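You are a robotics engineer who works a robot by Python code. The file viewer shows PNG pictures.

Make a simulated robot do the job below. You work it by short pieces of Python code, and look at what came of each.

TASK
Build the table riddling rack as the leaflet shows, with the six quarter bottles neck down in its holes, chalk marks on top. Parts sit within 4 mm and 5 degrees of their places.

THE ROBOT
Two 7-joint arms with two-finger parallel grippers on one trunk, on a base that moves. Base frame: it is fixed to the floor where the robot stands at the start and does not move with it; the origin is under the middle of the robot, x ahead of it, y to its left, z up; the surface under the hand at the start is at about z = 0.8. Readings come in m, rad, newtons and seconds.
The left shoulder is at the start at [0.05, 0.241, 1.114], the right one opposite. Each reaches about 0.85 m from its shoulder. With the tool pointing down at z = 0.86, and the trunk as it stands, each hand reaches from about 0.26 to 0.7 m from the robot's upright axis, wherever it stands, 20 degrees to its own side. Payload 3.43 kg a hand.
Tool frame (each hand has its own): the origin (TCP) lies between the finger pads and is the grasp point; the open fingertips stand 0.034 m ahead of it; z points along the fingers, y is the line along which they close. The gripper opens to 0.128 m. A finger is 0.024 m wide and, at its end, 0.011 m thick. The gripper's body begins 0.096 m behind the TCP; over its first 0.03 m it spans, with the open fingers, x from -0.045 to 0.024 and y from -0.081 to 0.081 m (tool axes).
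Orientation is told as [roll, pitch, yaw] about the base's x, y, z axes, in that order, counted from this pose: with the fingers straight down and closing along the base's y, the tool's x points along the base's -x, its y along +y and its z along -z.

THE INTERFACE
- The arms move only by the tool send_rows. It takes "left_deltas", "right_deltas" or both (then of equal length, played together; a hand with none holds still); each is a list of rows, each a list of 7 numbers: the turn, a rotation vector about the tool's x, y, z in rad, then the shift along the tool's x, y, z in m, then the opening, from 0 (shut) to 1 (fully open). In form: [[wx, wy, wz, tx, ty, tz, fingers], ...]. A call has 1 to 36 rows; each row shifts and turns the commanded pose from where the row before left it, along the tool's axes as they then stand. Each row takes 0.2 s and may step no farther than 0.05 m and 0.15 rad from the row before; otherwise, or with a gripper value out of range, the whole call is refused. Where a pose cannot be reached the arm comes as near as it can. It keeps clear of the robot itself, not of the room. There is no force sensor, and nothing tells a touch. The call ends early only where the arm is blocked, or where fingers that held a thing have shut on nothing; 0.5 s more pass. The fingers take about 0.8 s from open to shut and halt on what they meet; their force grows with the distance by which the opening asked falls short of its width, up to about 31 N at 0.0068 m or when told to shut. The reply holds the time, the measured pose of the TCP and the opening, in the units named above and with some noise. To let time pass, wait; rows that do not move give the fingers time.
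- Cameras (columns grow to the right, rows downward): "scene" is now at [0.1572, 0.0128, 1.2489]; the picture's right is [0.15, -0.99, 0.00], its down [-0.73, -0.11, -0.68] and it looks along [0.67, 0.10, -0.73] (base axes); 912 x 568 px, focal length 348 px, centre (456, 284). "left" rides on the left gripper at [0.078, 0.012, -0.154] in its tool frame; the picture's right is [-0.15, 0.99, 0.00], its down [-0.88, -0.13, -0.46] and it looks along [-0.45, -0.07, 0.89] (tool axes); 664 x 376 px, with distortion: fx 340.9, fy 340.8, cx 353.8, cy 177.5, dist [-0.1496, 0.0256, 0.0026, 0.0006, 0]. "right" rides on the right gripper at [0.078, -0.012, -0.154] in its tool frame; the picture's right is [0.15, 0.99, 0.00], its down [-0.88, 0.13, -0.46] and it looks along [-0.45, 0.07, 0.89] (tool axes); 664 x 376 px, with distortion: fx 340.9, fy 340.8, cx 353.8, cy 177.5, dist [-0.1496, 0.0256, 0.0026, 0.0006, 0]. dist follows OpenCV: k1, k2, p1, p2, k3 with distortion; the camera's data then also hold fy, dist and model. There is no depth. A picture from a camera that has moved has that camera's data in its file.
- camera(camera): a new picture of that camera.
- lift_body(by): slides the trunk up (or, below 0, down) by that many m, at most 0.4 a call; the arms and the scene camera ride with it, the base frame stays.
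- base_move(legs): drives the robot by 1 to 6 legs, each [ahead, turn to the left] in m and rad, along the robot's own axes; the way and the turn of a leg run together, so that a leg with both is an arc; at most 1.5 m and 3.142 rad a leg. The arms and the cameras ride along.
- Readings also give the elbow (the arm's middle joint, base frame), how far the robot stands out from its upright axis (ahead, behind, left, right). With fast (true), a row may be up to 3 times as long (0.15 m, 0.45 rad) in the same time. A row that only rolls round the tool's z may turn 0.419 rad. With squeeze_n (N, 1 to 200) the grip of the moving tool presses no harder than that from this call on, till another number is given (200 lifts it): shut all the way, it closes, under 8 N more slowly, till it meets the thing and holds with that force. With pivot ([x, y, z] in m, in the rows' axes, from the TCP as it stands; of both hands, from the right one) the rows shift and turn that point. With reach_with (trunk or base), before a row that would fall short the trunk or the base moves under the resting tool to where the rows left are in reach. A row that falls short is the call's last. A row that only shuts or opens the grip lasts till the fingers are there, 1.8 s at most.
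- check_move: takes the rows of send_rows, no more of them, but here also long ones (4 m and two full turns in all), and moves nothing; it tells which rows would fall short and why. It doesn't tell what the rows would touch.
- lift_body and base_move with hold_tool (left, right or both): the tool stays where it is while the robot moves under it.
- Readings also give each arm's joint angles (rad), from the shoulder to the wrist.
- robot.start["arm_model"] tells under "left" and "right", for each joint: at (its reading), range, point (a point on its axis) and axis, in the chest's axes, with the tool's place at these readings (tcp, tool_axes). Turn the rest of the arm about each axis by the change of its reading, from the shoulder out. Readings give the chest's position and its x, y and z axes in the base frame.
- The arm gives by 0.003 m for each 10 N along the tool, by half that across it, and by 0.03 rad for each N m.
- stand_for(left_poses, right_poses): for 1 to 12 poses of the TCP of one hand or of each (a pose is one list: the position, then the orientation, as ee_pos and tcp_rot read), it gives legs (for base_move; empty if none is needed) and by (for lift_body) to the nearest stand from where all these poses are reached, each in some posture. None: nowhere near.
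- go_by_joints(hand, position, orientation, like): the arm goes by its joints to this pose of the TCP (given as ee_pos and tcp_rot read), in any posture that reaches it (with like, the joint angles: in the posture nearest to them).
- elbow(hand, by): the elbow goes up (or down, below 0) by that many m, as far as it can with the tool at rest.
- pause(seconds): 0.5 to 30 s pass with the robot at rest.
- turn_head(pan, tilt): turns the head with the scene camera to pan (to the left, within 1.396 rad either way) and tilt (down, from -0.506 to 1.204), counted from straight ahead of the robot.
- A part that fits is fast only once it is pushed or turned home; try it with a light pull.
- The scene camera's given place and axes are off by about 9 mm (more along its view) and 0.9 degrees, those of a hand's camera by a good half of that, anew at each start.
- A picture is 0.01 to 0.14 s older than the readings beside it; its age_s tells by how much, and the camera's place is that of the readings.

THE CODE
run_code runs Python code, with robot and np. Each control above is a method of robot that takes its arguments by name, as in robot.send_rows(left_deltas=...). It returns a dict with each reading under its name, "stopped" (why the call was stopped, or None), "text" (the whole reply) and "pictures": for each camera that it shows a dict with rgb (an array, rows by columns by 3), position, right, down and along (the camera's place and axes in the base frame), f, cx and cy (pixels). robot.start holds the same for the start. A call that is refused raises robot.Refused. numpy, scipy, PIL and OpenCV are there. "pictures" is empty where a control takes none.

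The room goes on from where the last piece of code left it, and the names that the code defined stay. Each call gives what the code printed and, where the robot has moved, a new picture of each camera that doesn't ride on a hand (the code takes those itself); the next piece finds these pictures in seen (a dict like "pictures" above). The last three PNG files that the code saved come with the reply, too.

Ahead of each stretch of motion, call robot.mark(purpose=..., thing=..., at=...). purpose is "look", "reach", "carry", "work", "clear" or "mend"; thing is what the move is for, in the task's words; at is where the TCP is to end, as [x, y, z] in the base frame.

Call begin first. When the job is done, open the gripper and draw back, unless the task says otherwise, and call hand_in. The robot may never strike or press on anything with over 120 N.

Request:
begin()

```text
The code runs in /workdir/runs/start0.
clock: 0.0
left_ee_pos: [0.3771, 0.2281, 1.1102]
left_tcp_rot: [0.0, 0.0, 0.001]
left_grip_width: 0.1284
left_joint angles: [2.016, 0.855, -1.346, 1.838, 2.04, -2.011, 1.126]
left_elbow: [0.2453, 0.4641, 1.2123]
right_ee_pos: [0.495, -0.1127, 1.101]
right_tcp_rot: [-0.001, 0.0, 0.0]
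right_grip_width: 0.1278
right_joint angles: [1.881, 0.351, -1.309, 1.267, -1.382, 2.0, -2.145]
right_elbow: [0.3307, -0.3327, 1.2093]
trunk travel left (down, up): [-0.285, 0.116]
robot x, y, heading: [-0.0014, -0.0022, 0.0]
stands out: [0.543, 0.28, 0.529, 0.4]
chest position: [-0.0004, 0.0011, 1.1124]
chest axes: [[1.0, 0.0, 0.0], [0.0, 1.0, 0.0], [0.0, 0.0, 1.0]]
head pan, tilt: [0.145, 0.824]
at 0 s; pictures: scene
```

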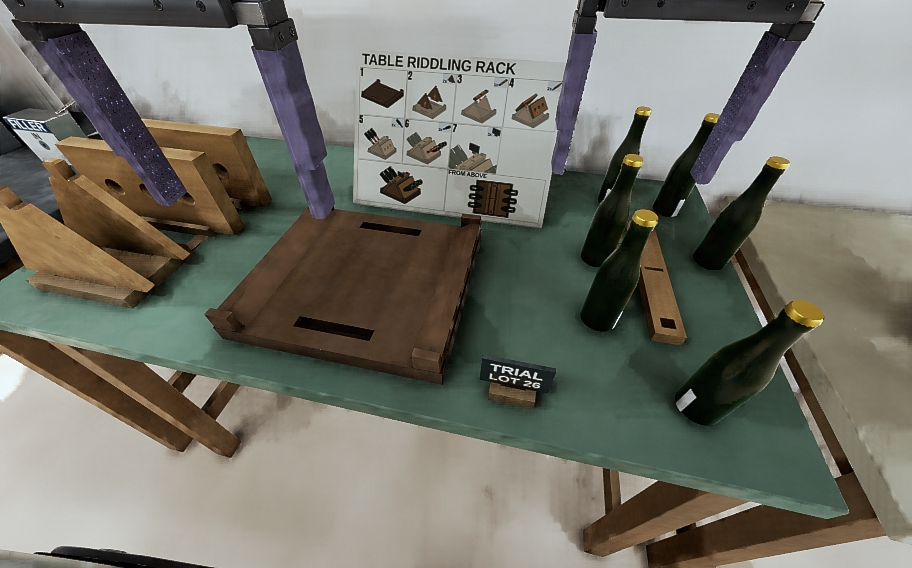

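```python
from PIL import Image
import cv2, os
print(robot.start.keys())
print(robot.start['text'])
print(robot.start['arm_model'])
pics={}
for c in ['scene','left','right']:
    r=robot.camera(camera=c)
    pics[c]=r['pictures'][c]
    print(c,{k:v for k,v in pics[c].items() if k!='rgb'})
def save(img,name,box=None,s=1):
    im=Image.fromarray(img['rgb'] if isinstance(img,dict) else img)
    if box: im=im.crop(box)
    if s!=1: im=im.resize((int(im.width*s),int(im.height*s)),Image.LANCZOS)
    im.save(name)
save(pics['scene'],'leaf.png',(345,45,575,235),5)
save(pics['left'],'l.png',None,2)
save(pics['right'],'r.png',None,2)
P0=dict(pics)
```

```text
dict_keys(['stopped', 'text', 'clock', 'left_ee_pos', 'left_tcp_rot', 'left_grip_width', 'left_joint angles', 'left_elbow', 'right_ee_pos', 'right_tcp_rot', 'right_grip_width', 'right_joint angles', 'right_elbow', 'trunk travel left (down, up)', 'robot x, y, heading', 'stands out', 'chest position', 'chest axes', 'head pan, tilt', 'pictures', 'arm_model'])
clock: 0.0
left_ee_pos: [0.3771, 0.2281, 1.1102]
left_tcp_rot: [0.0, 0.0, 0.001]
left_grip_width: 0.1284
left_joint angles: [2.016, 0.855, -1.346, 1.838, 2.04, -2.011, 1.126]
left_elbow: [0.2453, 0.4641, 1.2123]
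right_ee_pos: [0.495, -0.1127, 1.101]
right_tcp_rot: [-0.001, 0.0, 0.0]
right_grip_width: 0.1278
right_joint angles: [1.881, 0.351, -1.309, 1.267, -1.382, 2.0, -2.145]
right_elbow: [0.3307, -0.3327, 1.2093]
trunk travel left (down, up): [-0.285, 0.116]
robot x, y, heading: [-0.0014, -0.0022, 0.0]
stands out: [0.543, 0.28, 0.529, 0.4]
chest position: [-0.0004, 0.0011, 1.1124]
chest axes: [[1.0, 0.0, 0.0], [0.0, 1.0, 0.0], [0.0, 0.0, 1.0]]
head pan, tilt: [0.145, 0.824]
{'left': {'at': [2.01655, 0.85521, -1.34547, 1.83713, 2.04081, -2.0101, 1.12521], 'range': [[-1.15192, 2.96706], [-0.40143, 2.56563], [-2.56563, 2.56563], [0.03491, 2.51327], [-2.86234, 2.86234], [-2.00713, 2.00713], [-3.00197, 3.00197]], 'point': [[0.05, 0.1768, 0.0], [0.05, 0.2412, 0.0], [0.1051, 0.3113, 0.0263], [0.2449, 0.4623, 0.0981], [0.2969, 0.3952, 0.1472], [0.3767, 0.2288, 0.2341], [0.3767, 0.2288, 0.1791]], 'axis': [[0.0, -1.0, 0.0], [-0.4311, 0.0, 0.9023], [-0.592, -0.7547, -0.2829], [0.5724, -0.1466, -0.8068], [-0.3915, 0.8156, -0.426], [-0.9016, -0.4326, 0.0003], [-0.0001, 0.0009, 1.0]], 'slides': [False, False, False, False, False, False, False], 'tcp': [0.3768, 0.2286, -0.0019], 'tool_axes': [[-1.0, -0.0018, -0.0001], [-0.0018, 1.0, -0.0009], [0.0001, -0.0009, -1.0]]}, 'right': {'at': [1.88094, 0.35116, -1.3097, 1.26746, -1.383, 1.99997, -2.14484], 'range': [[-1.15192, 2.96706], [-0.40143, 2.56563], [-2.56563, 2.56563], [0.03491, 2.51327], [-2.86234, 2.86234], [-2.00713, 2.00713], [-3.00197, 3.00197]], 'point': [[0.05, -0.1767, 0.0], [0.05, -0.2411, 0.0], [0.1332, -0.2731, 0.0267], [0.332, -0.3296, 0.0958], [0.395, -0.2684, 0.1392], [0.4958, -0.1127, 0.2243], [0.4958, -0.1127, 0.1693]], 'axis': [[0.0, -1.0, 0.0], [0.3052, 0.0, -0.9523], [0.8942, -0.3439, 0.2866], [-0.3794, -0.2424, 0.8929],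 [0.4939, 0.763, 0.417], [-0.8394, 0.5434, -0.0001], [0.0007, 0.0008, -1.0]], 'slides': [False, False, False, False, False, False, False], 'tcp': [0.4959, -0.1125, -0.0117], 'tool_axes': [[-1.0, 0.0005, -0.0007], [0.0005, 1.0, 0.0008], [0.0007, 0.0008, -1.0]]}}
scene {'position': array([0.1572, 0.0128, 1.2489]), 'right': array([ 0.1451, -0.9894,  0.    ]), 'down': array([-0.7263, -0.1065, -0.6791]), 'along': array([ 0.6719,  0.0986, -0.734 ]), 'f': 348.0, 'cx': 456.0, 'cy': 284.0, 'age_s': 0.051}
left {'position': array([0.2992, 0.239 , 1.266 ]), 'right': array([ 1.435e-01,  9.897e-01, -8.000e-04]), 'down': array([ 0.8807, -0.1274,  0.4563]), 'along': array([ 0.4514, -0.0663, -0.8898]), 'f': 340.9, 'cx': 353.8, 'cy': 177.5, 'fy': 340.8, 'dist': array([-0.1496,  0.0256,  0.0026,  0.0006,  0.    ]), 'model': 'radial', 'age_s': 0.04}
right {'position': array([ 0.4185, -0.125 ,  1.2563]), 'right': array([-0.1472,  0.9891, -0.    ]), 'down': array([0.88  , 0.131 , 0.4565]), 'along': array([ 0.4515,  0.0672, -0.8898]), 'f': 340.9, 'cx': 353.8, 'cy': 177.5, 'fy': 340.8, 'dist': array([-0.1496,  0.0256,  0.0026,  0.0006,  0.    ]), 'model': 'radial', 'age_s': 0.05}
at 0 s; pictures: leaf.png, l.png, r.png
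```

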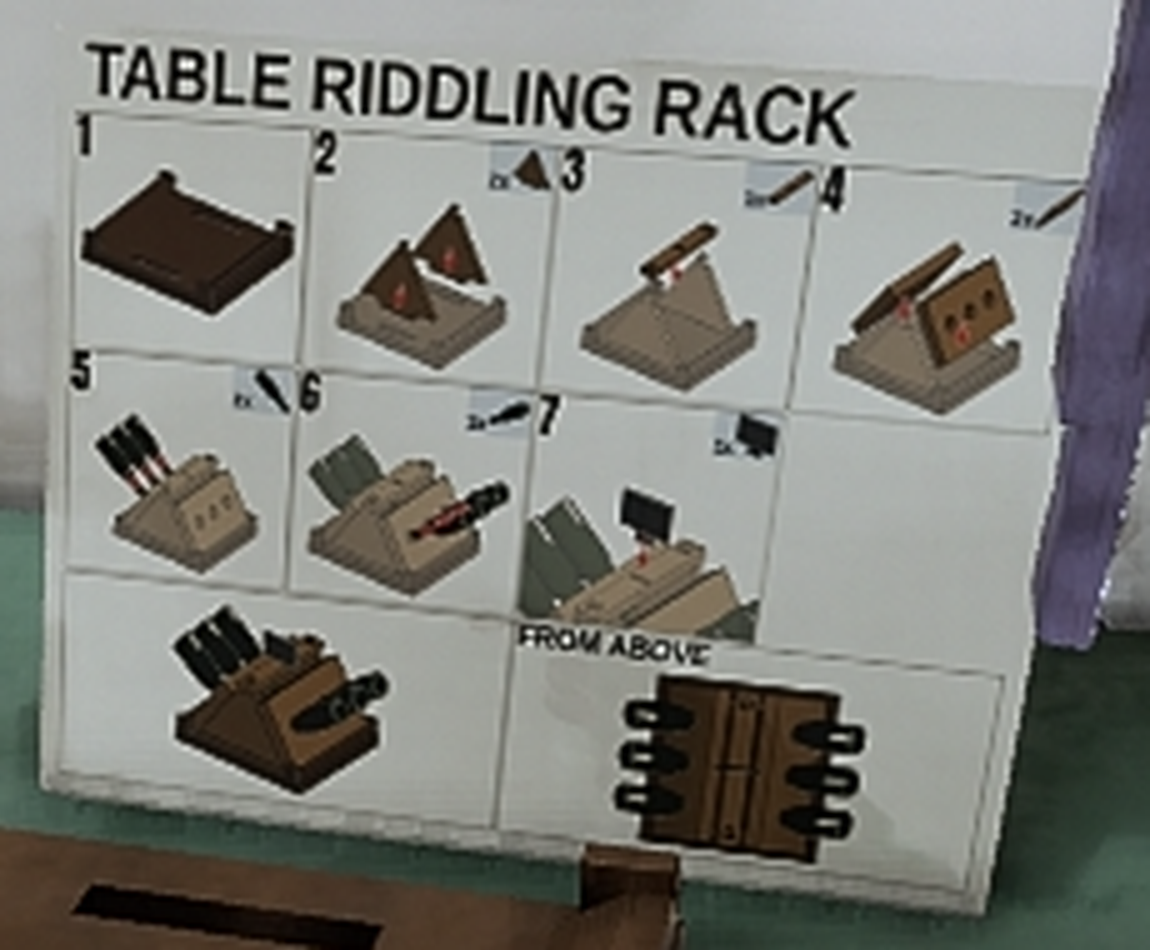

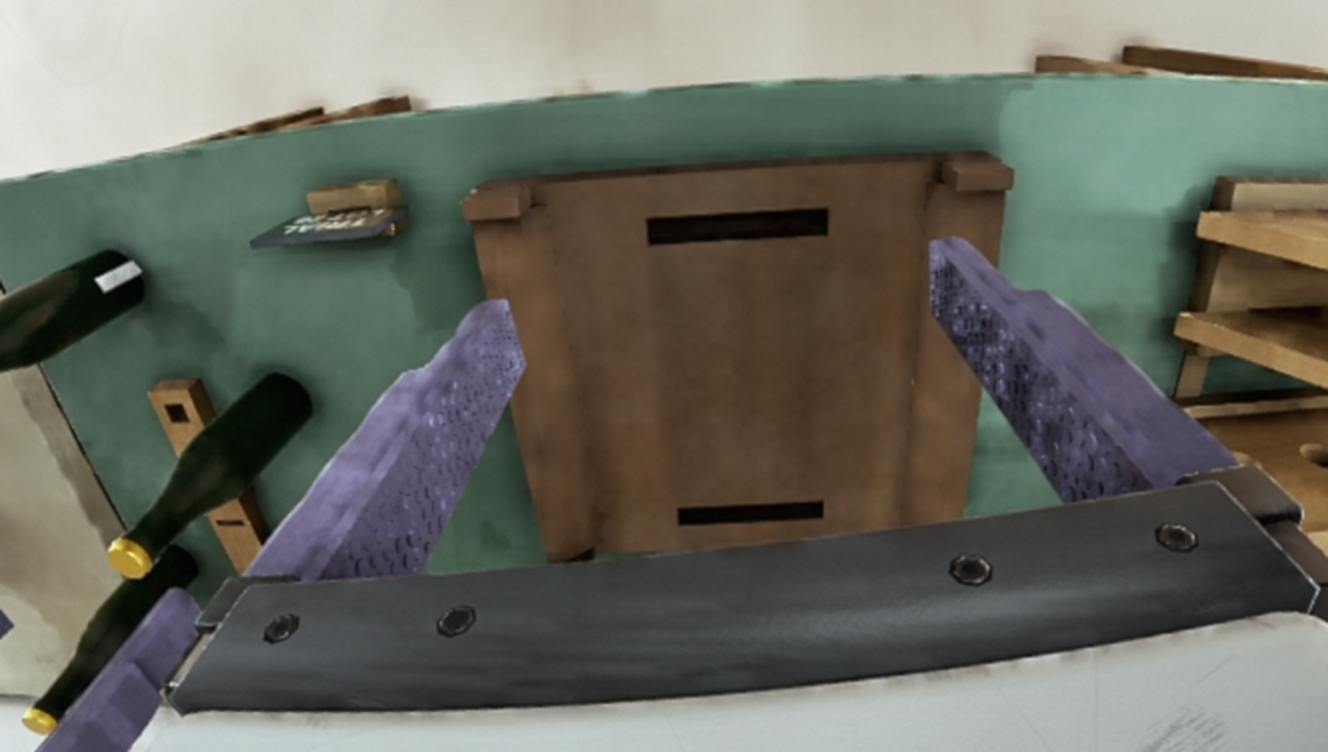

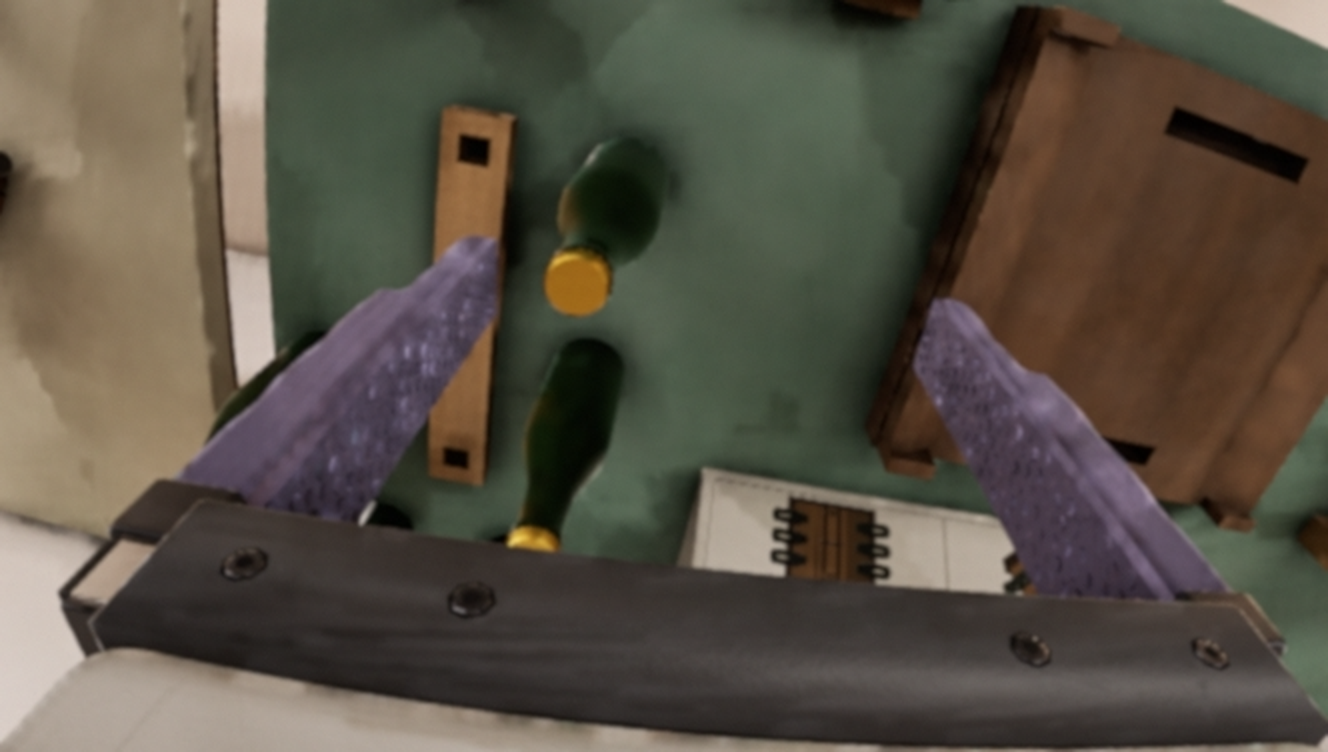

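```python
def avg(c,n=6):
    ps=[robot.camera(camera=c)['pictures'][c] for i in range(n)]
    p=dict(ps[-1]); p['rgb']=np.mean([q['rgb'].astype(float) for q in ps],0).round().astype(np.uint8)
    for k in ['position','right','down','along']:
        p[k]=np.mean([q[k] for q in ps],0)
    return p
def gam(img,g=0.7):
    a=img['rgb'] if isinstance(img,dict) else img
    return (255*(a/255.)**g).astype(np.uint8)
S0=avg('scene');L0=avg('left');R0=avg('right')
save(gam(S0),'a.png',(0,90,290,330),4.5)
save(gam(S0),'b.png',(190,190,570,420),3.6)
save(gam(S0),'c.png',(560,90,850,440),3.5)
print(robot.camera(camera='scene')['text'])
```

```text
taken
at 0 s; pictures: a.png, b.png, c.png
```

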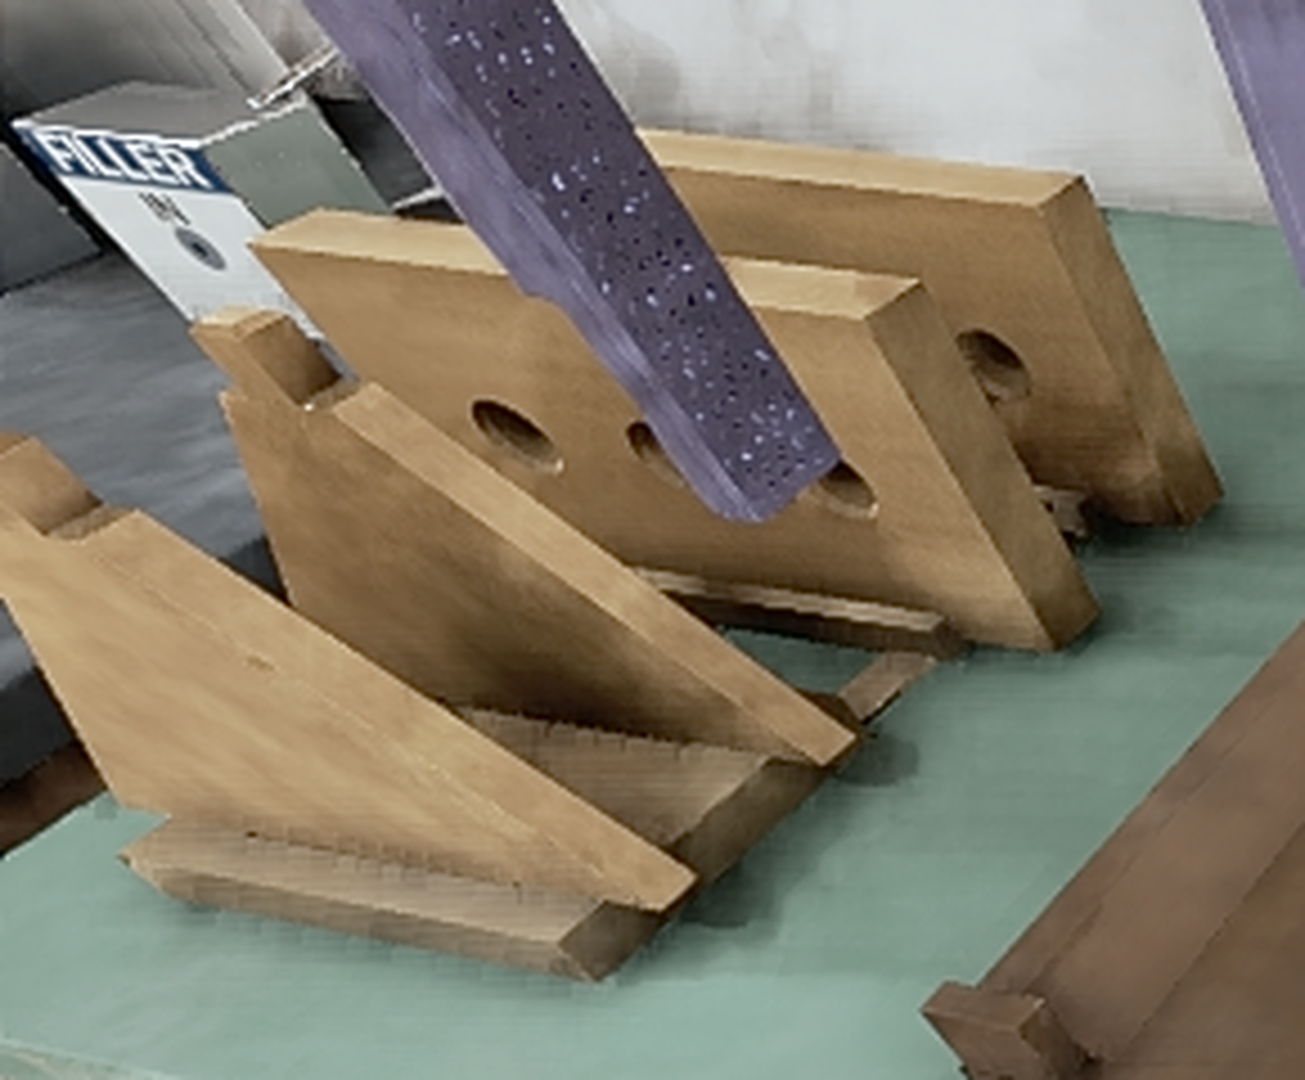

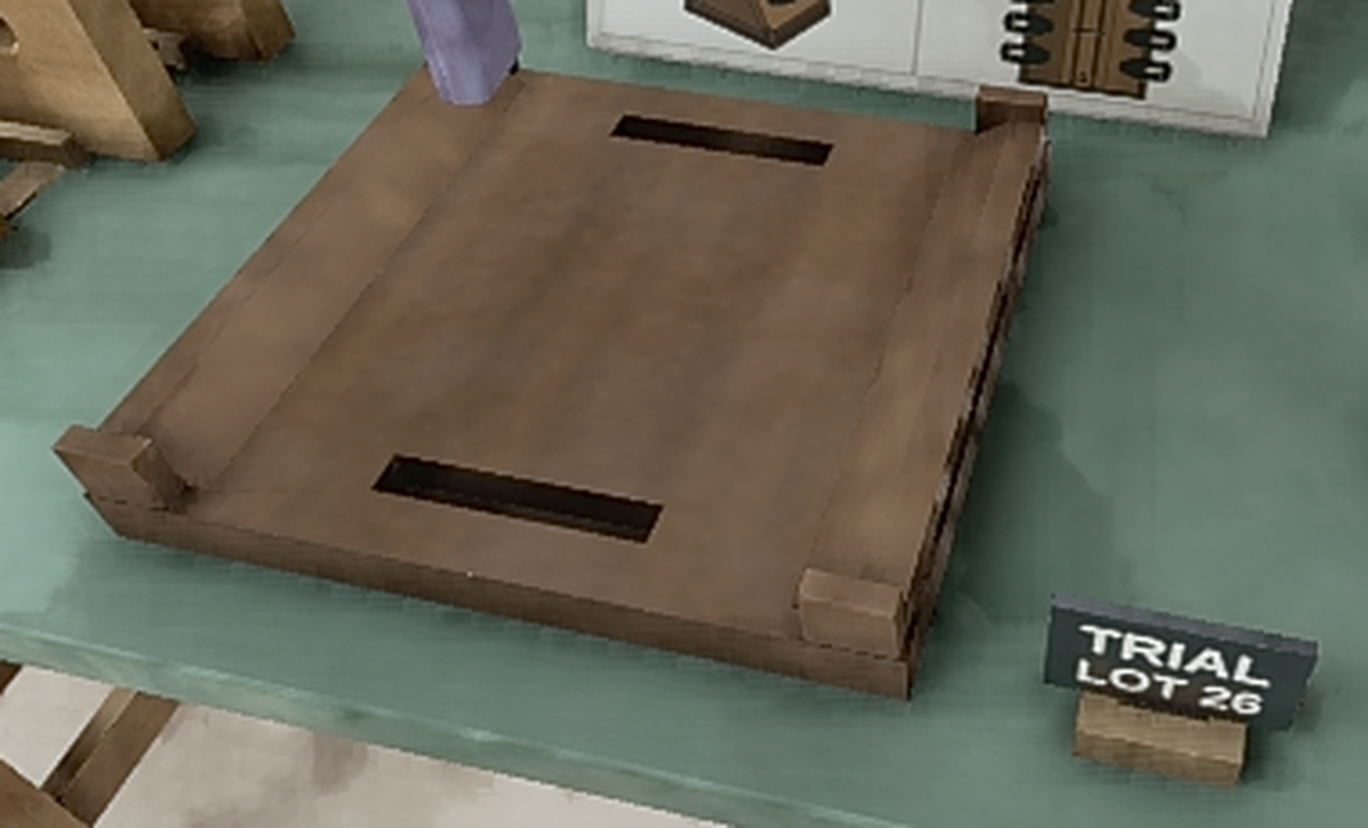

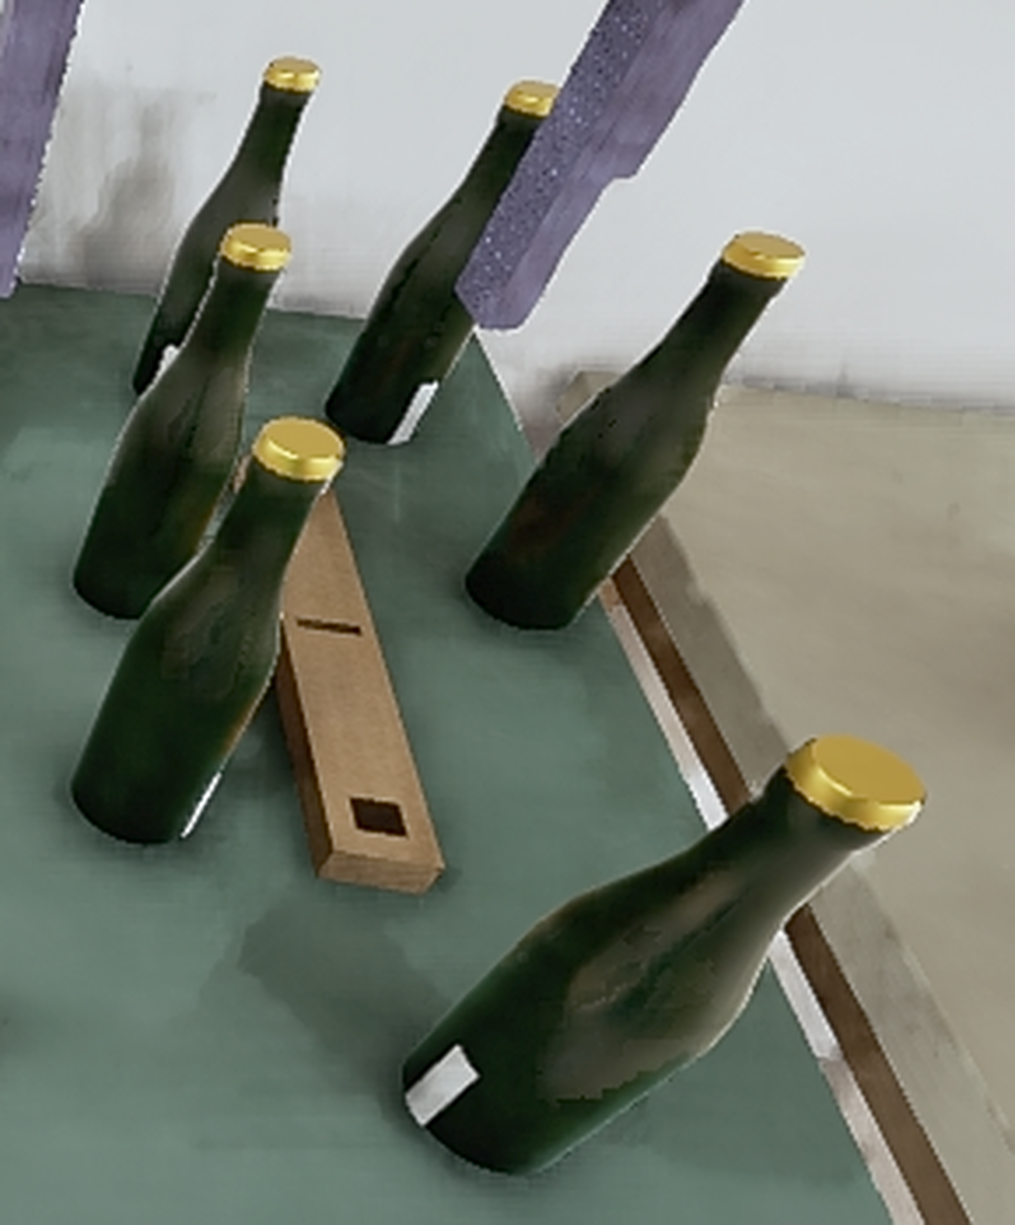

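```python
from scipy.spatial.transform import Rotation as Rot
from scipy.optimize import least_squares
from PIL import ImageDraw
np.set_printoptions(precision=4,suppress=True,linewidth=160)
def Kd(p):
    K=np.array([[p['f'],0,p['cx']],[0,p.get('fy',p['f']),p['cy']],[0,0,1.]])
    return K,np.array(p.get('dist',np.zeros(5)),float)
def Rc(p):
    M=np.array([p['right'],p['down'],p['along']]).T
    u,_,v=np.linalg.svd(M); return u@v
def ray(p,uv):
    K,d=Kd(p)
    n=cv2.undistortPointsIter(np.array([[uv]],float),K,d,None,None,(3,60,1e-10))[0,0]
    v=Rc(p)@np.array([n[0],n[1],1.]); return v/np.linalg.norm(v)
def onz(p,uv,z):
    v=ray(p,uv); o=np.array(p['position']); return o+v*(z-o[2])/v[2]
def onplane(p,uv,pt,n):
    v=ray(p,uv); o=np.array(p['position']); return o+v*np.dot(np.array(pt)-o,n)/np.dot(v,n)
def proj(p,X):
    X=np.atleast_2d(X); K,d=Kd(p)
    c=(X-p['position'])@Rc(p)
    uv=cv2.projectPoints(c.astype(float),np.zeros(3),np.zeros(3),K,d)[0][:,0]
    return uv if len(uv)>1 else uv[0]
def tri(*obs):
    A=np.zeros((3,3));b=np.zeros(3)
    for p,uv in obs:
        v=ray(p,uv);M=np.eye(3)-np.outer(v,v);A+=M;b+=M@p['position']
    X=np.linalg.solve(A,b)
    return X,[np.round(proj(p,X)-uv,1) for p,uv in obs]
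def zoom(p,name,box,s=None,g=0.7,pts=None,lines=None,step=10,grid=True):
    x0,y0,x1,y1=box
    if s is None: s=min(1400/(x1-x0),1050/(y1-y0))
    im=Image.fromarray(gam(p,g)).crop(box)
    im=im.resize((int(im.width*s),int(im.height*s)),Image.BICUBIC)
    d=ImageDraw.Draw(im)
    T=lambda u,v:((u-x0+.5)*s,(v-y0+.5)*s)
    if grid:
        for u in range(int(np.ceil(x0/step)*step),x1,step):
            d.text((T(u,0)[0]-8,2),str(u),fill=(255,255,0))
            for v in range(int(np.ceil(y0/step)*step),y1,step):
                a,b=T(u,v); d.line([a-2,b,a+2,b],fill=(0,255,255)); d.line([a,b-2,a,b+2],fill=(0,255,255))
        for v in range(int(np.ceil(y0/step)*step),y1,step):
            d.text((2,T(0,v)[1]-5),str(v),fill=(255,255,0))
    for X in (pts if pts is not None else []):
        a,b=T(*proj(p,X)); d.ellipse([a-3,b-3,a+3,b+3],outline=(255,0,0))
    for ln in (lines or []):
        ln=np.array(ln); q=np.concatenate([np.linspace(ln[i],ln[i+1],8) for i in range(len(ln)-1)])
        c=(q-p['position'])@Rc(p); ok=(c[:,2]>0.01)&(np.hypot(c[:,0],c[:,1])<2.0*c[:,2])
        uv=proj(p,q)
        for i in range(len(q)-1):
            if ok[i] and ok[i+1]: d.line([T(*uv[i]),T(*uv[i+1])],fill=(255,0,0))
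    im.save(name); print(name,'box',box,'scale',round(s,3))
zoom(S0,'a.png',(190,190,500,400),4.5)
zoom(L0,'b.png',(220,60,530,290),4.5)
zoom(R0,'c.png',(420,0,664,280),4)
```

```text
a.png box (190, 190, 500, 400) scale 4.5
b.png box (220, 60, 530, 290) scale 4.5
c.png box (420, 0, 664, 280) scale 4
at 0 s; pictures: a.png, b.png, c.png
```

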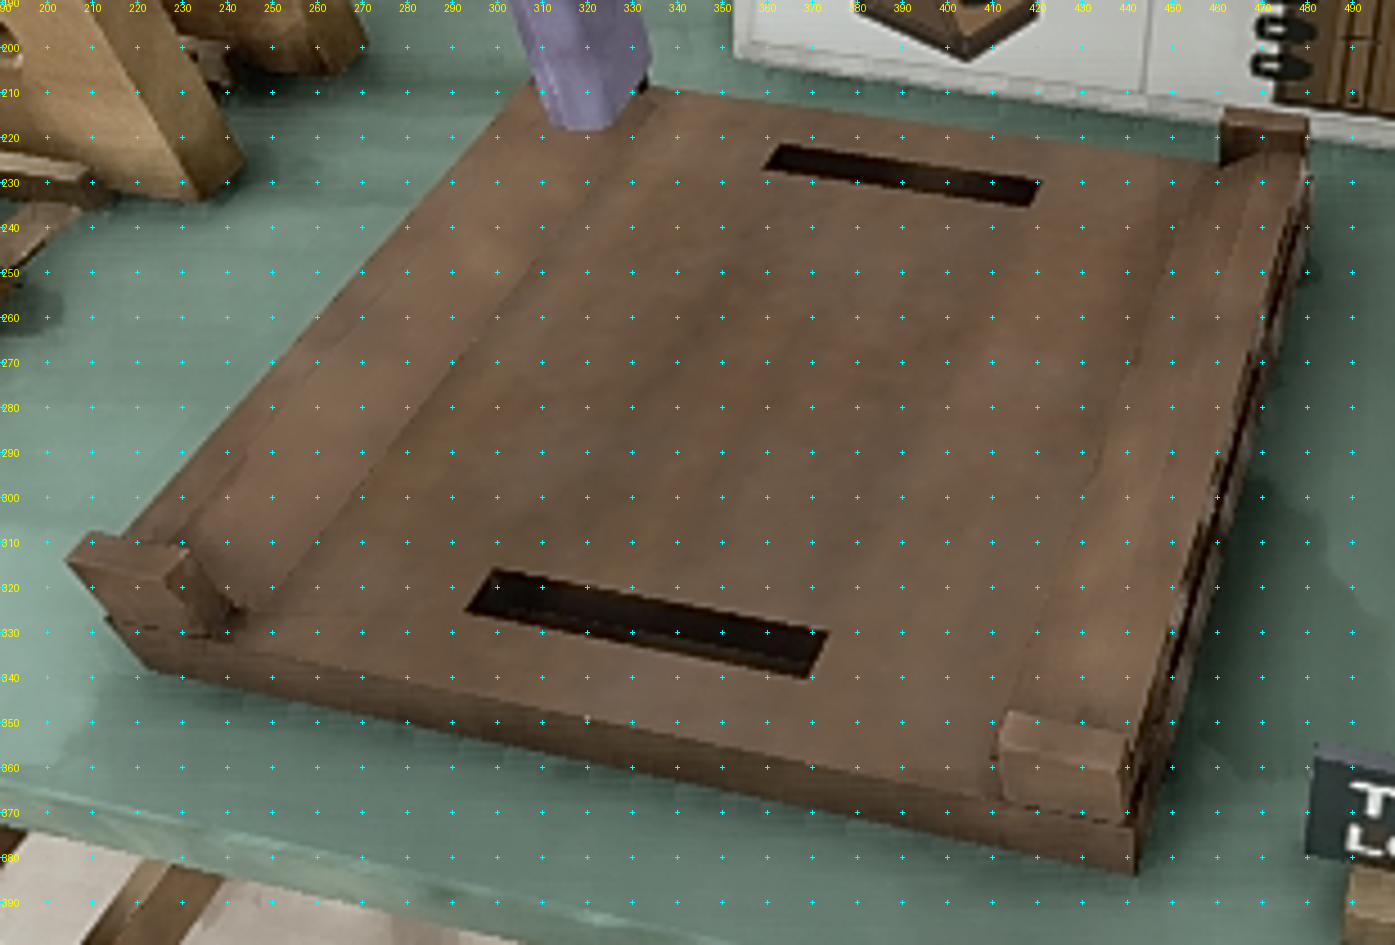

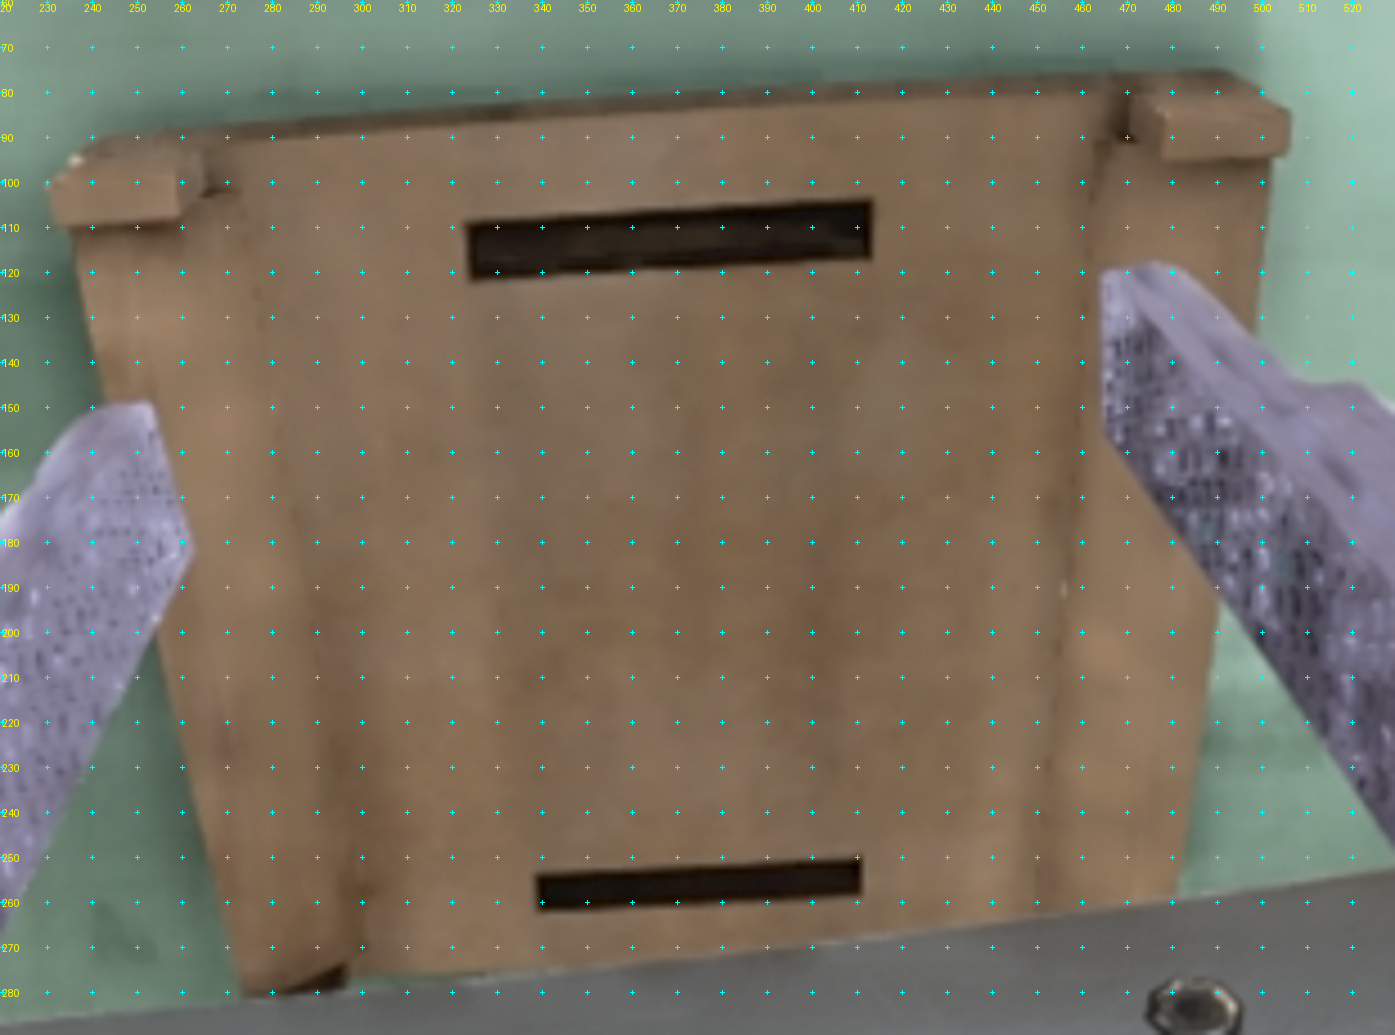

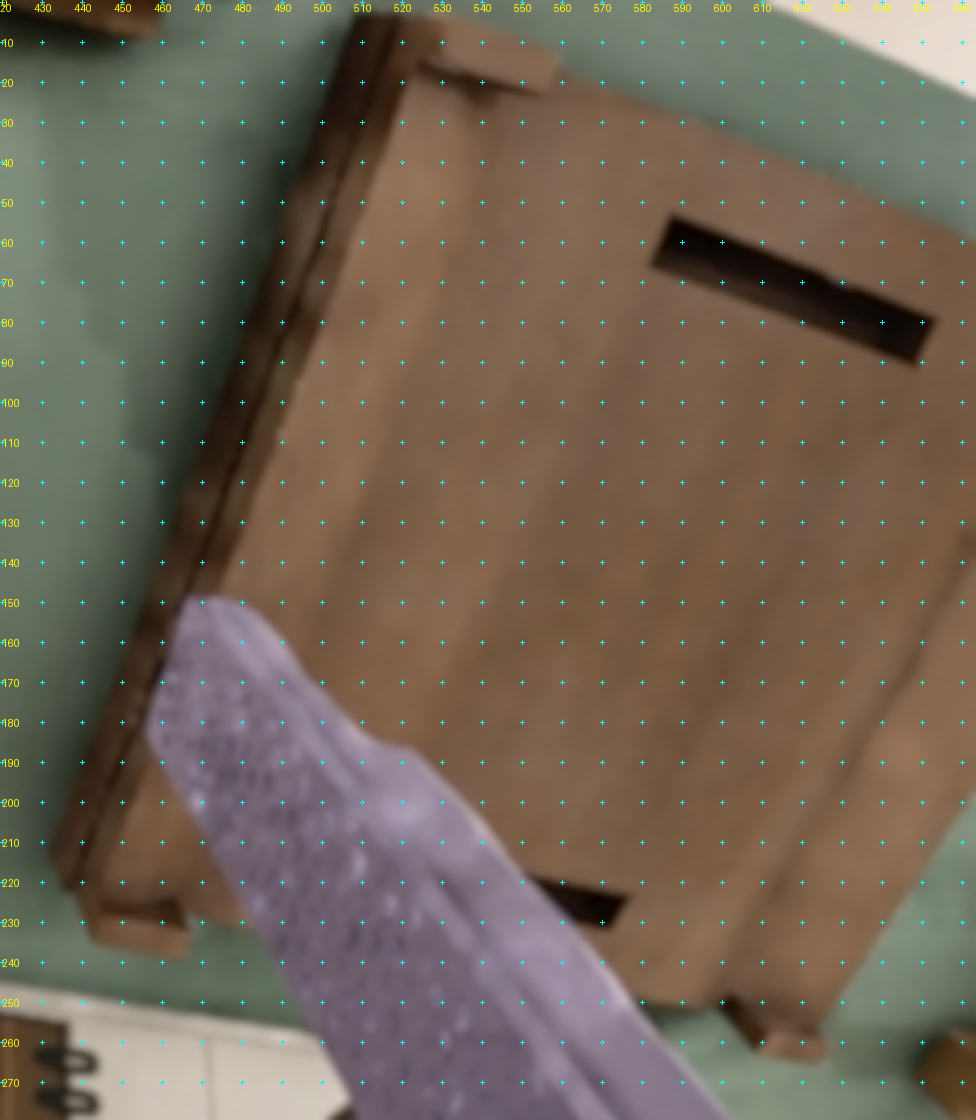

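```python
slot={'nNL':[(S0,(293,325.3)),(L0,(413.3,103.6)),(R0,(653.8,79))],
'nFL':[(S0,(299,315.7)),(L0,(413.3,116.8)),(R0,(648.3,90.8))],
'nFR':[(S0,(373.7,329.8)),(L0,(324.2,122)),(R0,(582,65.3))],
'nNR':[(S0,(369.2,340.2)),(L0,(323.2,108.9)),(R0,(587.2,53))],
'fNL':[(S0,(359.2,226.7)),(L0,(411,250)),(R0,(576.5,224))],
'fFL':[(S0,(362.3,221.2)),(L0,(410.8,258)),(R0,(572.3,231.3))],
'fFR':[(S0,(421,229.7)),(L0,(339,262))],
'fNR':[(S0,(418.3,235.3)),(L0,(338.3,253.8))]}
for k,o in slot.items():
    print(k,*tri(*o)); print('    ',[onz(p,uv,0.82) for p,uv in o])
for uv in [(223,338),(442,383.5),(232,234),(243.5,225),(262,206),(133,308),(700,410),(598,318),(598,256),(710,257),(669,208)]:
    print(uv,onz(S0,uv,0.8))
zoom(S0,'a.png',(350,50,570,230),6,g=1,grid=False)
zoom(L0,'b.png',(0,70,230,376),3.5)
zoom(R0,'c.png',(90,0,470,310),3.5)
```

```text
nNL [0.4221 0.297  0.8305] [array([-1.6,  0.4]), array([-1.7, -1. ]), array([-0.4,  1.9])]
     [array([0.4298, 0.302 , 0.82  ]), array([0.4267, 0.3005, 0.82  ]), array([0.4195, 0.3067, 0.82  ])]
nFL [0.4397 0.2955 0.8312] [array([-1.4,  0.4]), array([-1.7, -1.1]), array([-0.3,  2. ])]
     [array([0.4484, 0.3012, 0.82  ]), array([0.4452, 0.2992, 0.82  ]), array([0.4374, 0.3057, 0.82  ])]
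nFR [0.4309 0.1769 0.8303] [array([-1.8,  0.9]), array([-2.1, -0.7]), array([-0.4,  2.4])]
     [array([0.4395, 0.1787, 0.82  ]), array([0.4354, 0.178 , 0.82  ]), array([0.4281, 0.1836, 0.82  ])]
nNR [0.4137 0.1787 0.8288] [array([-2. ,  0.7]), array([-2. , -0.4]), array([-0.7,  1.9])]
     [array([0.4207, 0.1796, 0.82  ]), array([0.417, 0.18 , 0.82 ]), array([0.411, 0.185, 0.82 ])]
fNL [0.6662 0.2793 0.828 ] [array([-0.7, -0.4]), array([-0.4, -0.3]), array([-0.6,  0. ])]
     [array([0.675 , 0.2825, 0.82  ]), array([0.6735, 0.2807, 0.82  ]), array([0.6707, 0.2879, 0.82  ])]
fFL [0.6807 0.2775 0.8301] [array([-0.7, -0.1]), array([-0.6, -0.5]), array([-0.3,  0.5])]
     [array([0.693 , 0.2823, 0.82  ]), array([0.6908, 0.2793, 0.82  ]), array([0.6857, 0.2871, 0.82  ])]
fFR [0.6788 0.1582 0.8236] [array([-0.1,  0.1]), array([-0. ,  0.1])]
     [array([0.6835, 0.1594, 0.82  ]), array([0.6816, 0.1577, 0.82  ])]
fNR [0.6615 0.1599 0.8232] [array([-0.1,  0.2]), array([-0.1,  0.2])]
     [array([0.6659, 0.1609, 0.82  ]), array([0.6637, 0.1595, 0.82  ])]
(223, 338) [0.4043 0.4109 0.8   ]
(442, 383.5) [0.3789 0.065  0.8   ]
(232, 234) [0.6388 0.5423 0.8   ]
(243.5, 225) [0.6696 0.5356 0.8   ]
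(262, 206) [0.7388 0.5328 0.8   ]
(133, 308) [0.4372 0.5932 0.8   ]
(700, 410) [ 0.3911 -0.2775  0.8   ]
(598, 318) [ 0.5275 -0.1642  0.8   ]
(598, 256) [ 0.6789 -0.1832  0.8   ]
(710, 257) [ 0.7068 -0.3926  0.8   ]
(669, 208) [ 0.8618 -0.3579  0.8   ]
a.png box (350, 50, 570, 230) scale 6
b.png box (0, 70, 230, 376) scale 3.5
c.png box (90, 0, 470, 310) scale 3.5
at 0 s; pictures: a.png, b.png, c.png
```

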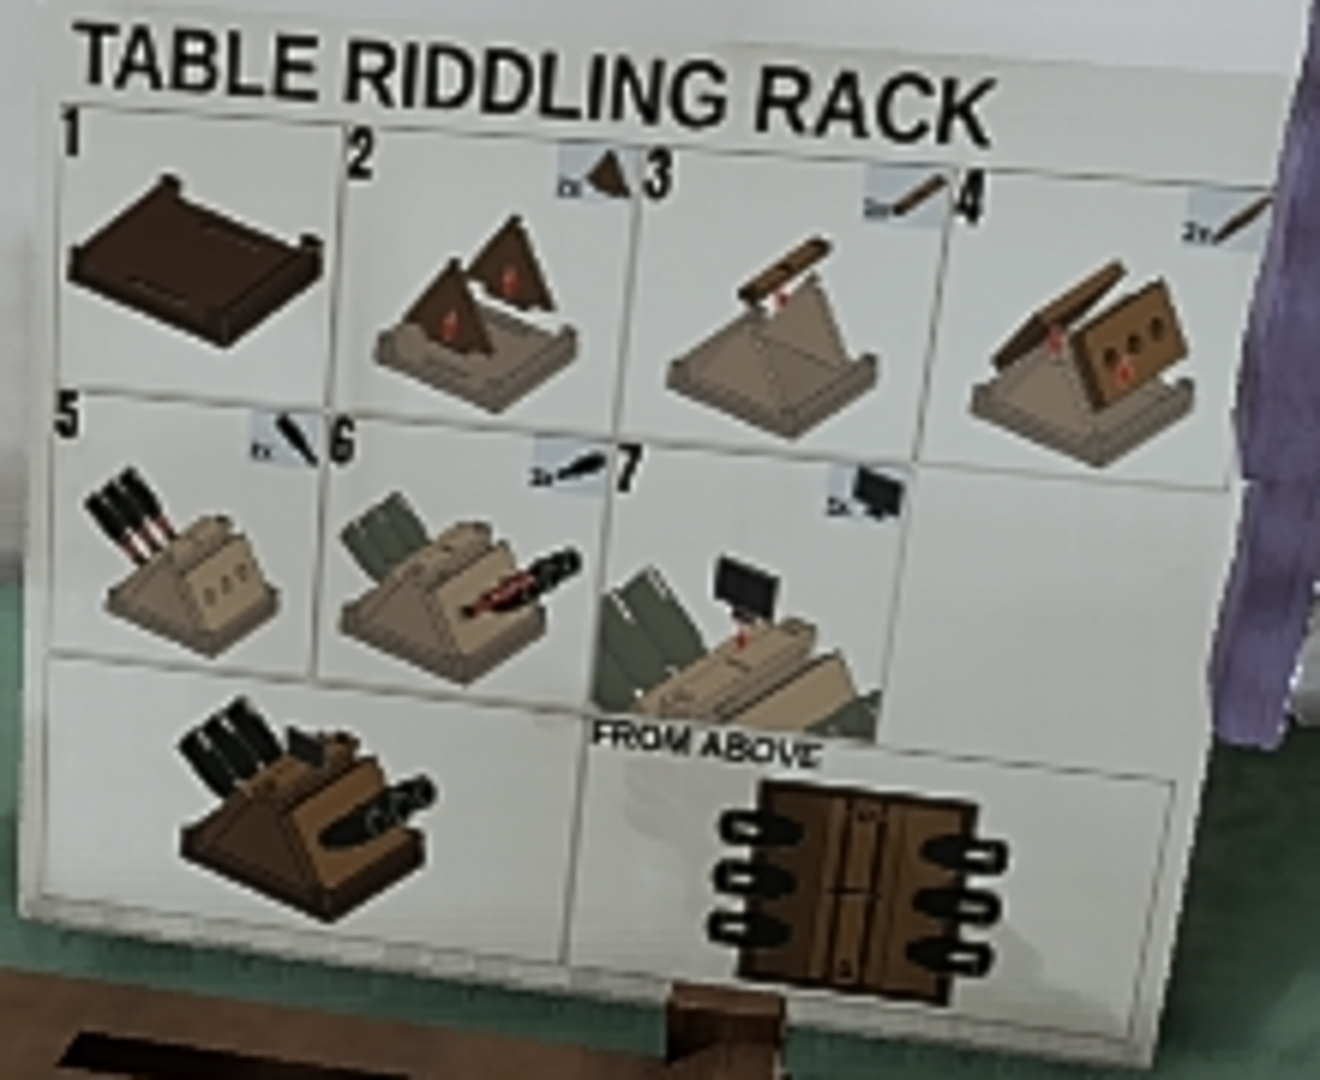

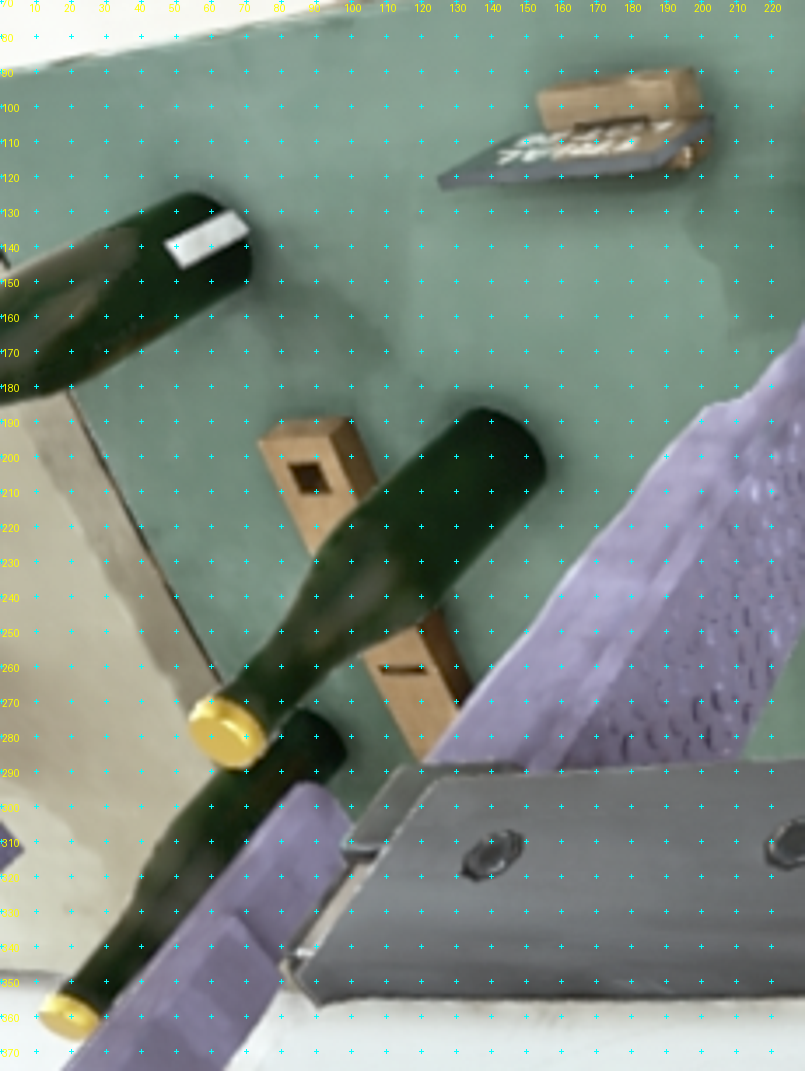

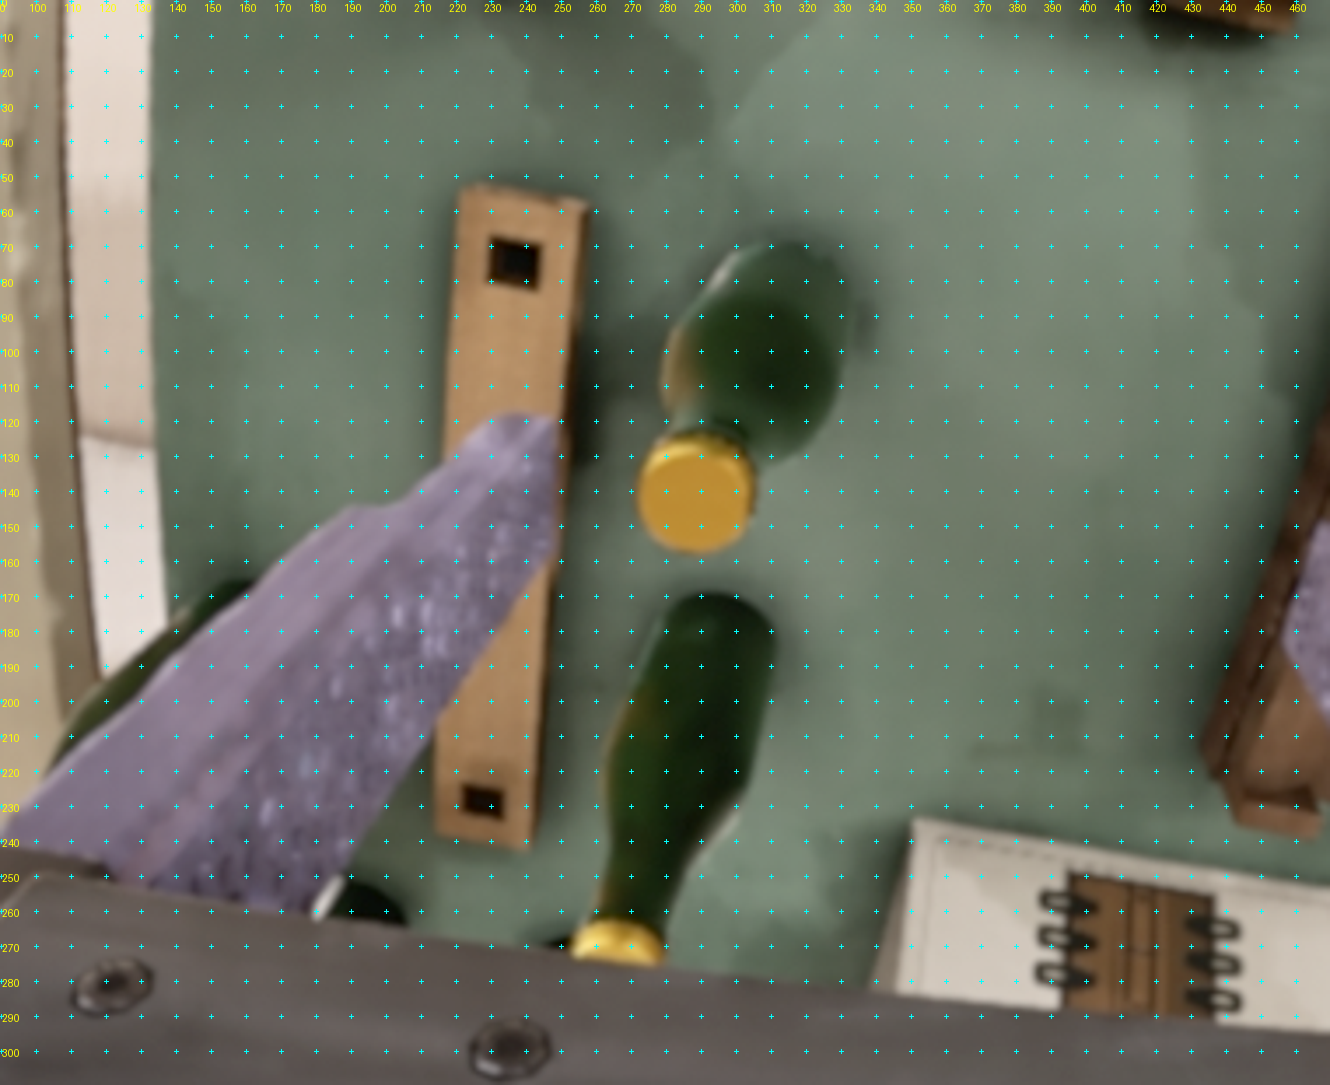

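```python
robot.mark(purpose='look',thing='gables and boards of the riddling rack',at=[0.377,0.228,1.11])
r=robot.turn_head(pan=0.80,tilt=0.85)
print(r['text'])
S1=avg('scene'); print({k:v for k,v in S1.items() if k!='rgb'})
zoom(S1,'a.png',(270,70,610,310),4,step=20)
```

```text
clock: 1.4
left_ee_pos: [0.3771, 0.2281, 1.1102]
left_tcp_rot: [0.0, 0.0, 0.001]
left_grip_width: 0.1284
left_joint angles: [2.016, 0.855, -1.346, 1.838, 2.04, -2.011, 1.126]
left_elbow: [0.2453, 0.4641, 1.2123]
right_ee_pos: [0.495, -0.1127, 1.1011]
right_tcp_rot: [-0.001, 0.0, 0.0]
right_grip_width: 0.1278
right_joint angles: [1.881, 0.351, -1.309, 1.267, -1.382, 2.0, -2.145]
right_elbow: [0.3307, -0.3327, 1.2093]
trunk travel left (down, up): [-0.285, 0.116]
robot x, y, heading: [-0.0014, -0.0022, 0.0]
stands out: [0.543, 0.28, 0.529, 0.4]
chest position: [-0.0004, 0.0011, 1.1124]
chest axes: [[1.0, 0.0, 0.0], [0.0, 1.0, 0.0], [0.0, 0.0, 1.0]]
head pan, tilt: [0.799, 0.852]
{'position': array([0.1303, 0.0621, 1.2466]), 'right': array([ 0.7172, -0.6968,  0.    ]), 'down': array([-0.5239, -0.5393, -0.6593]), 'along': array([ 0.4594,  0.4729, -0.7519]), 'f': 348.0, 'cx': 456.0, 'cy': 284.0, 'age_s': 0.018}
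a.png box (270, 70, 610, 310) scale 4
at 1 s; pictures: scene, a.png
```

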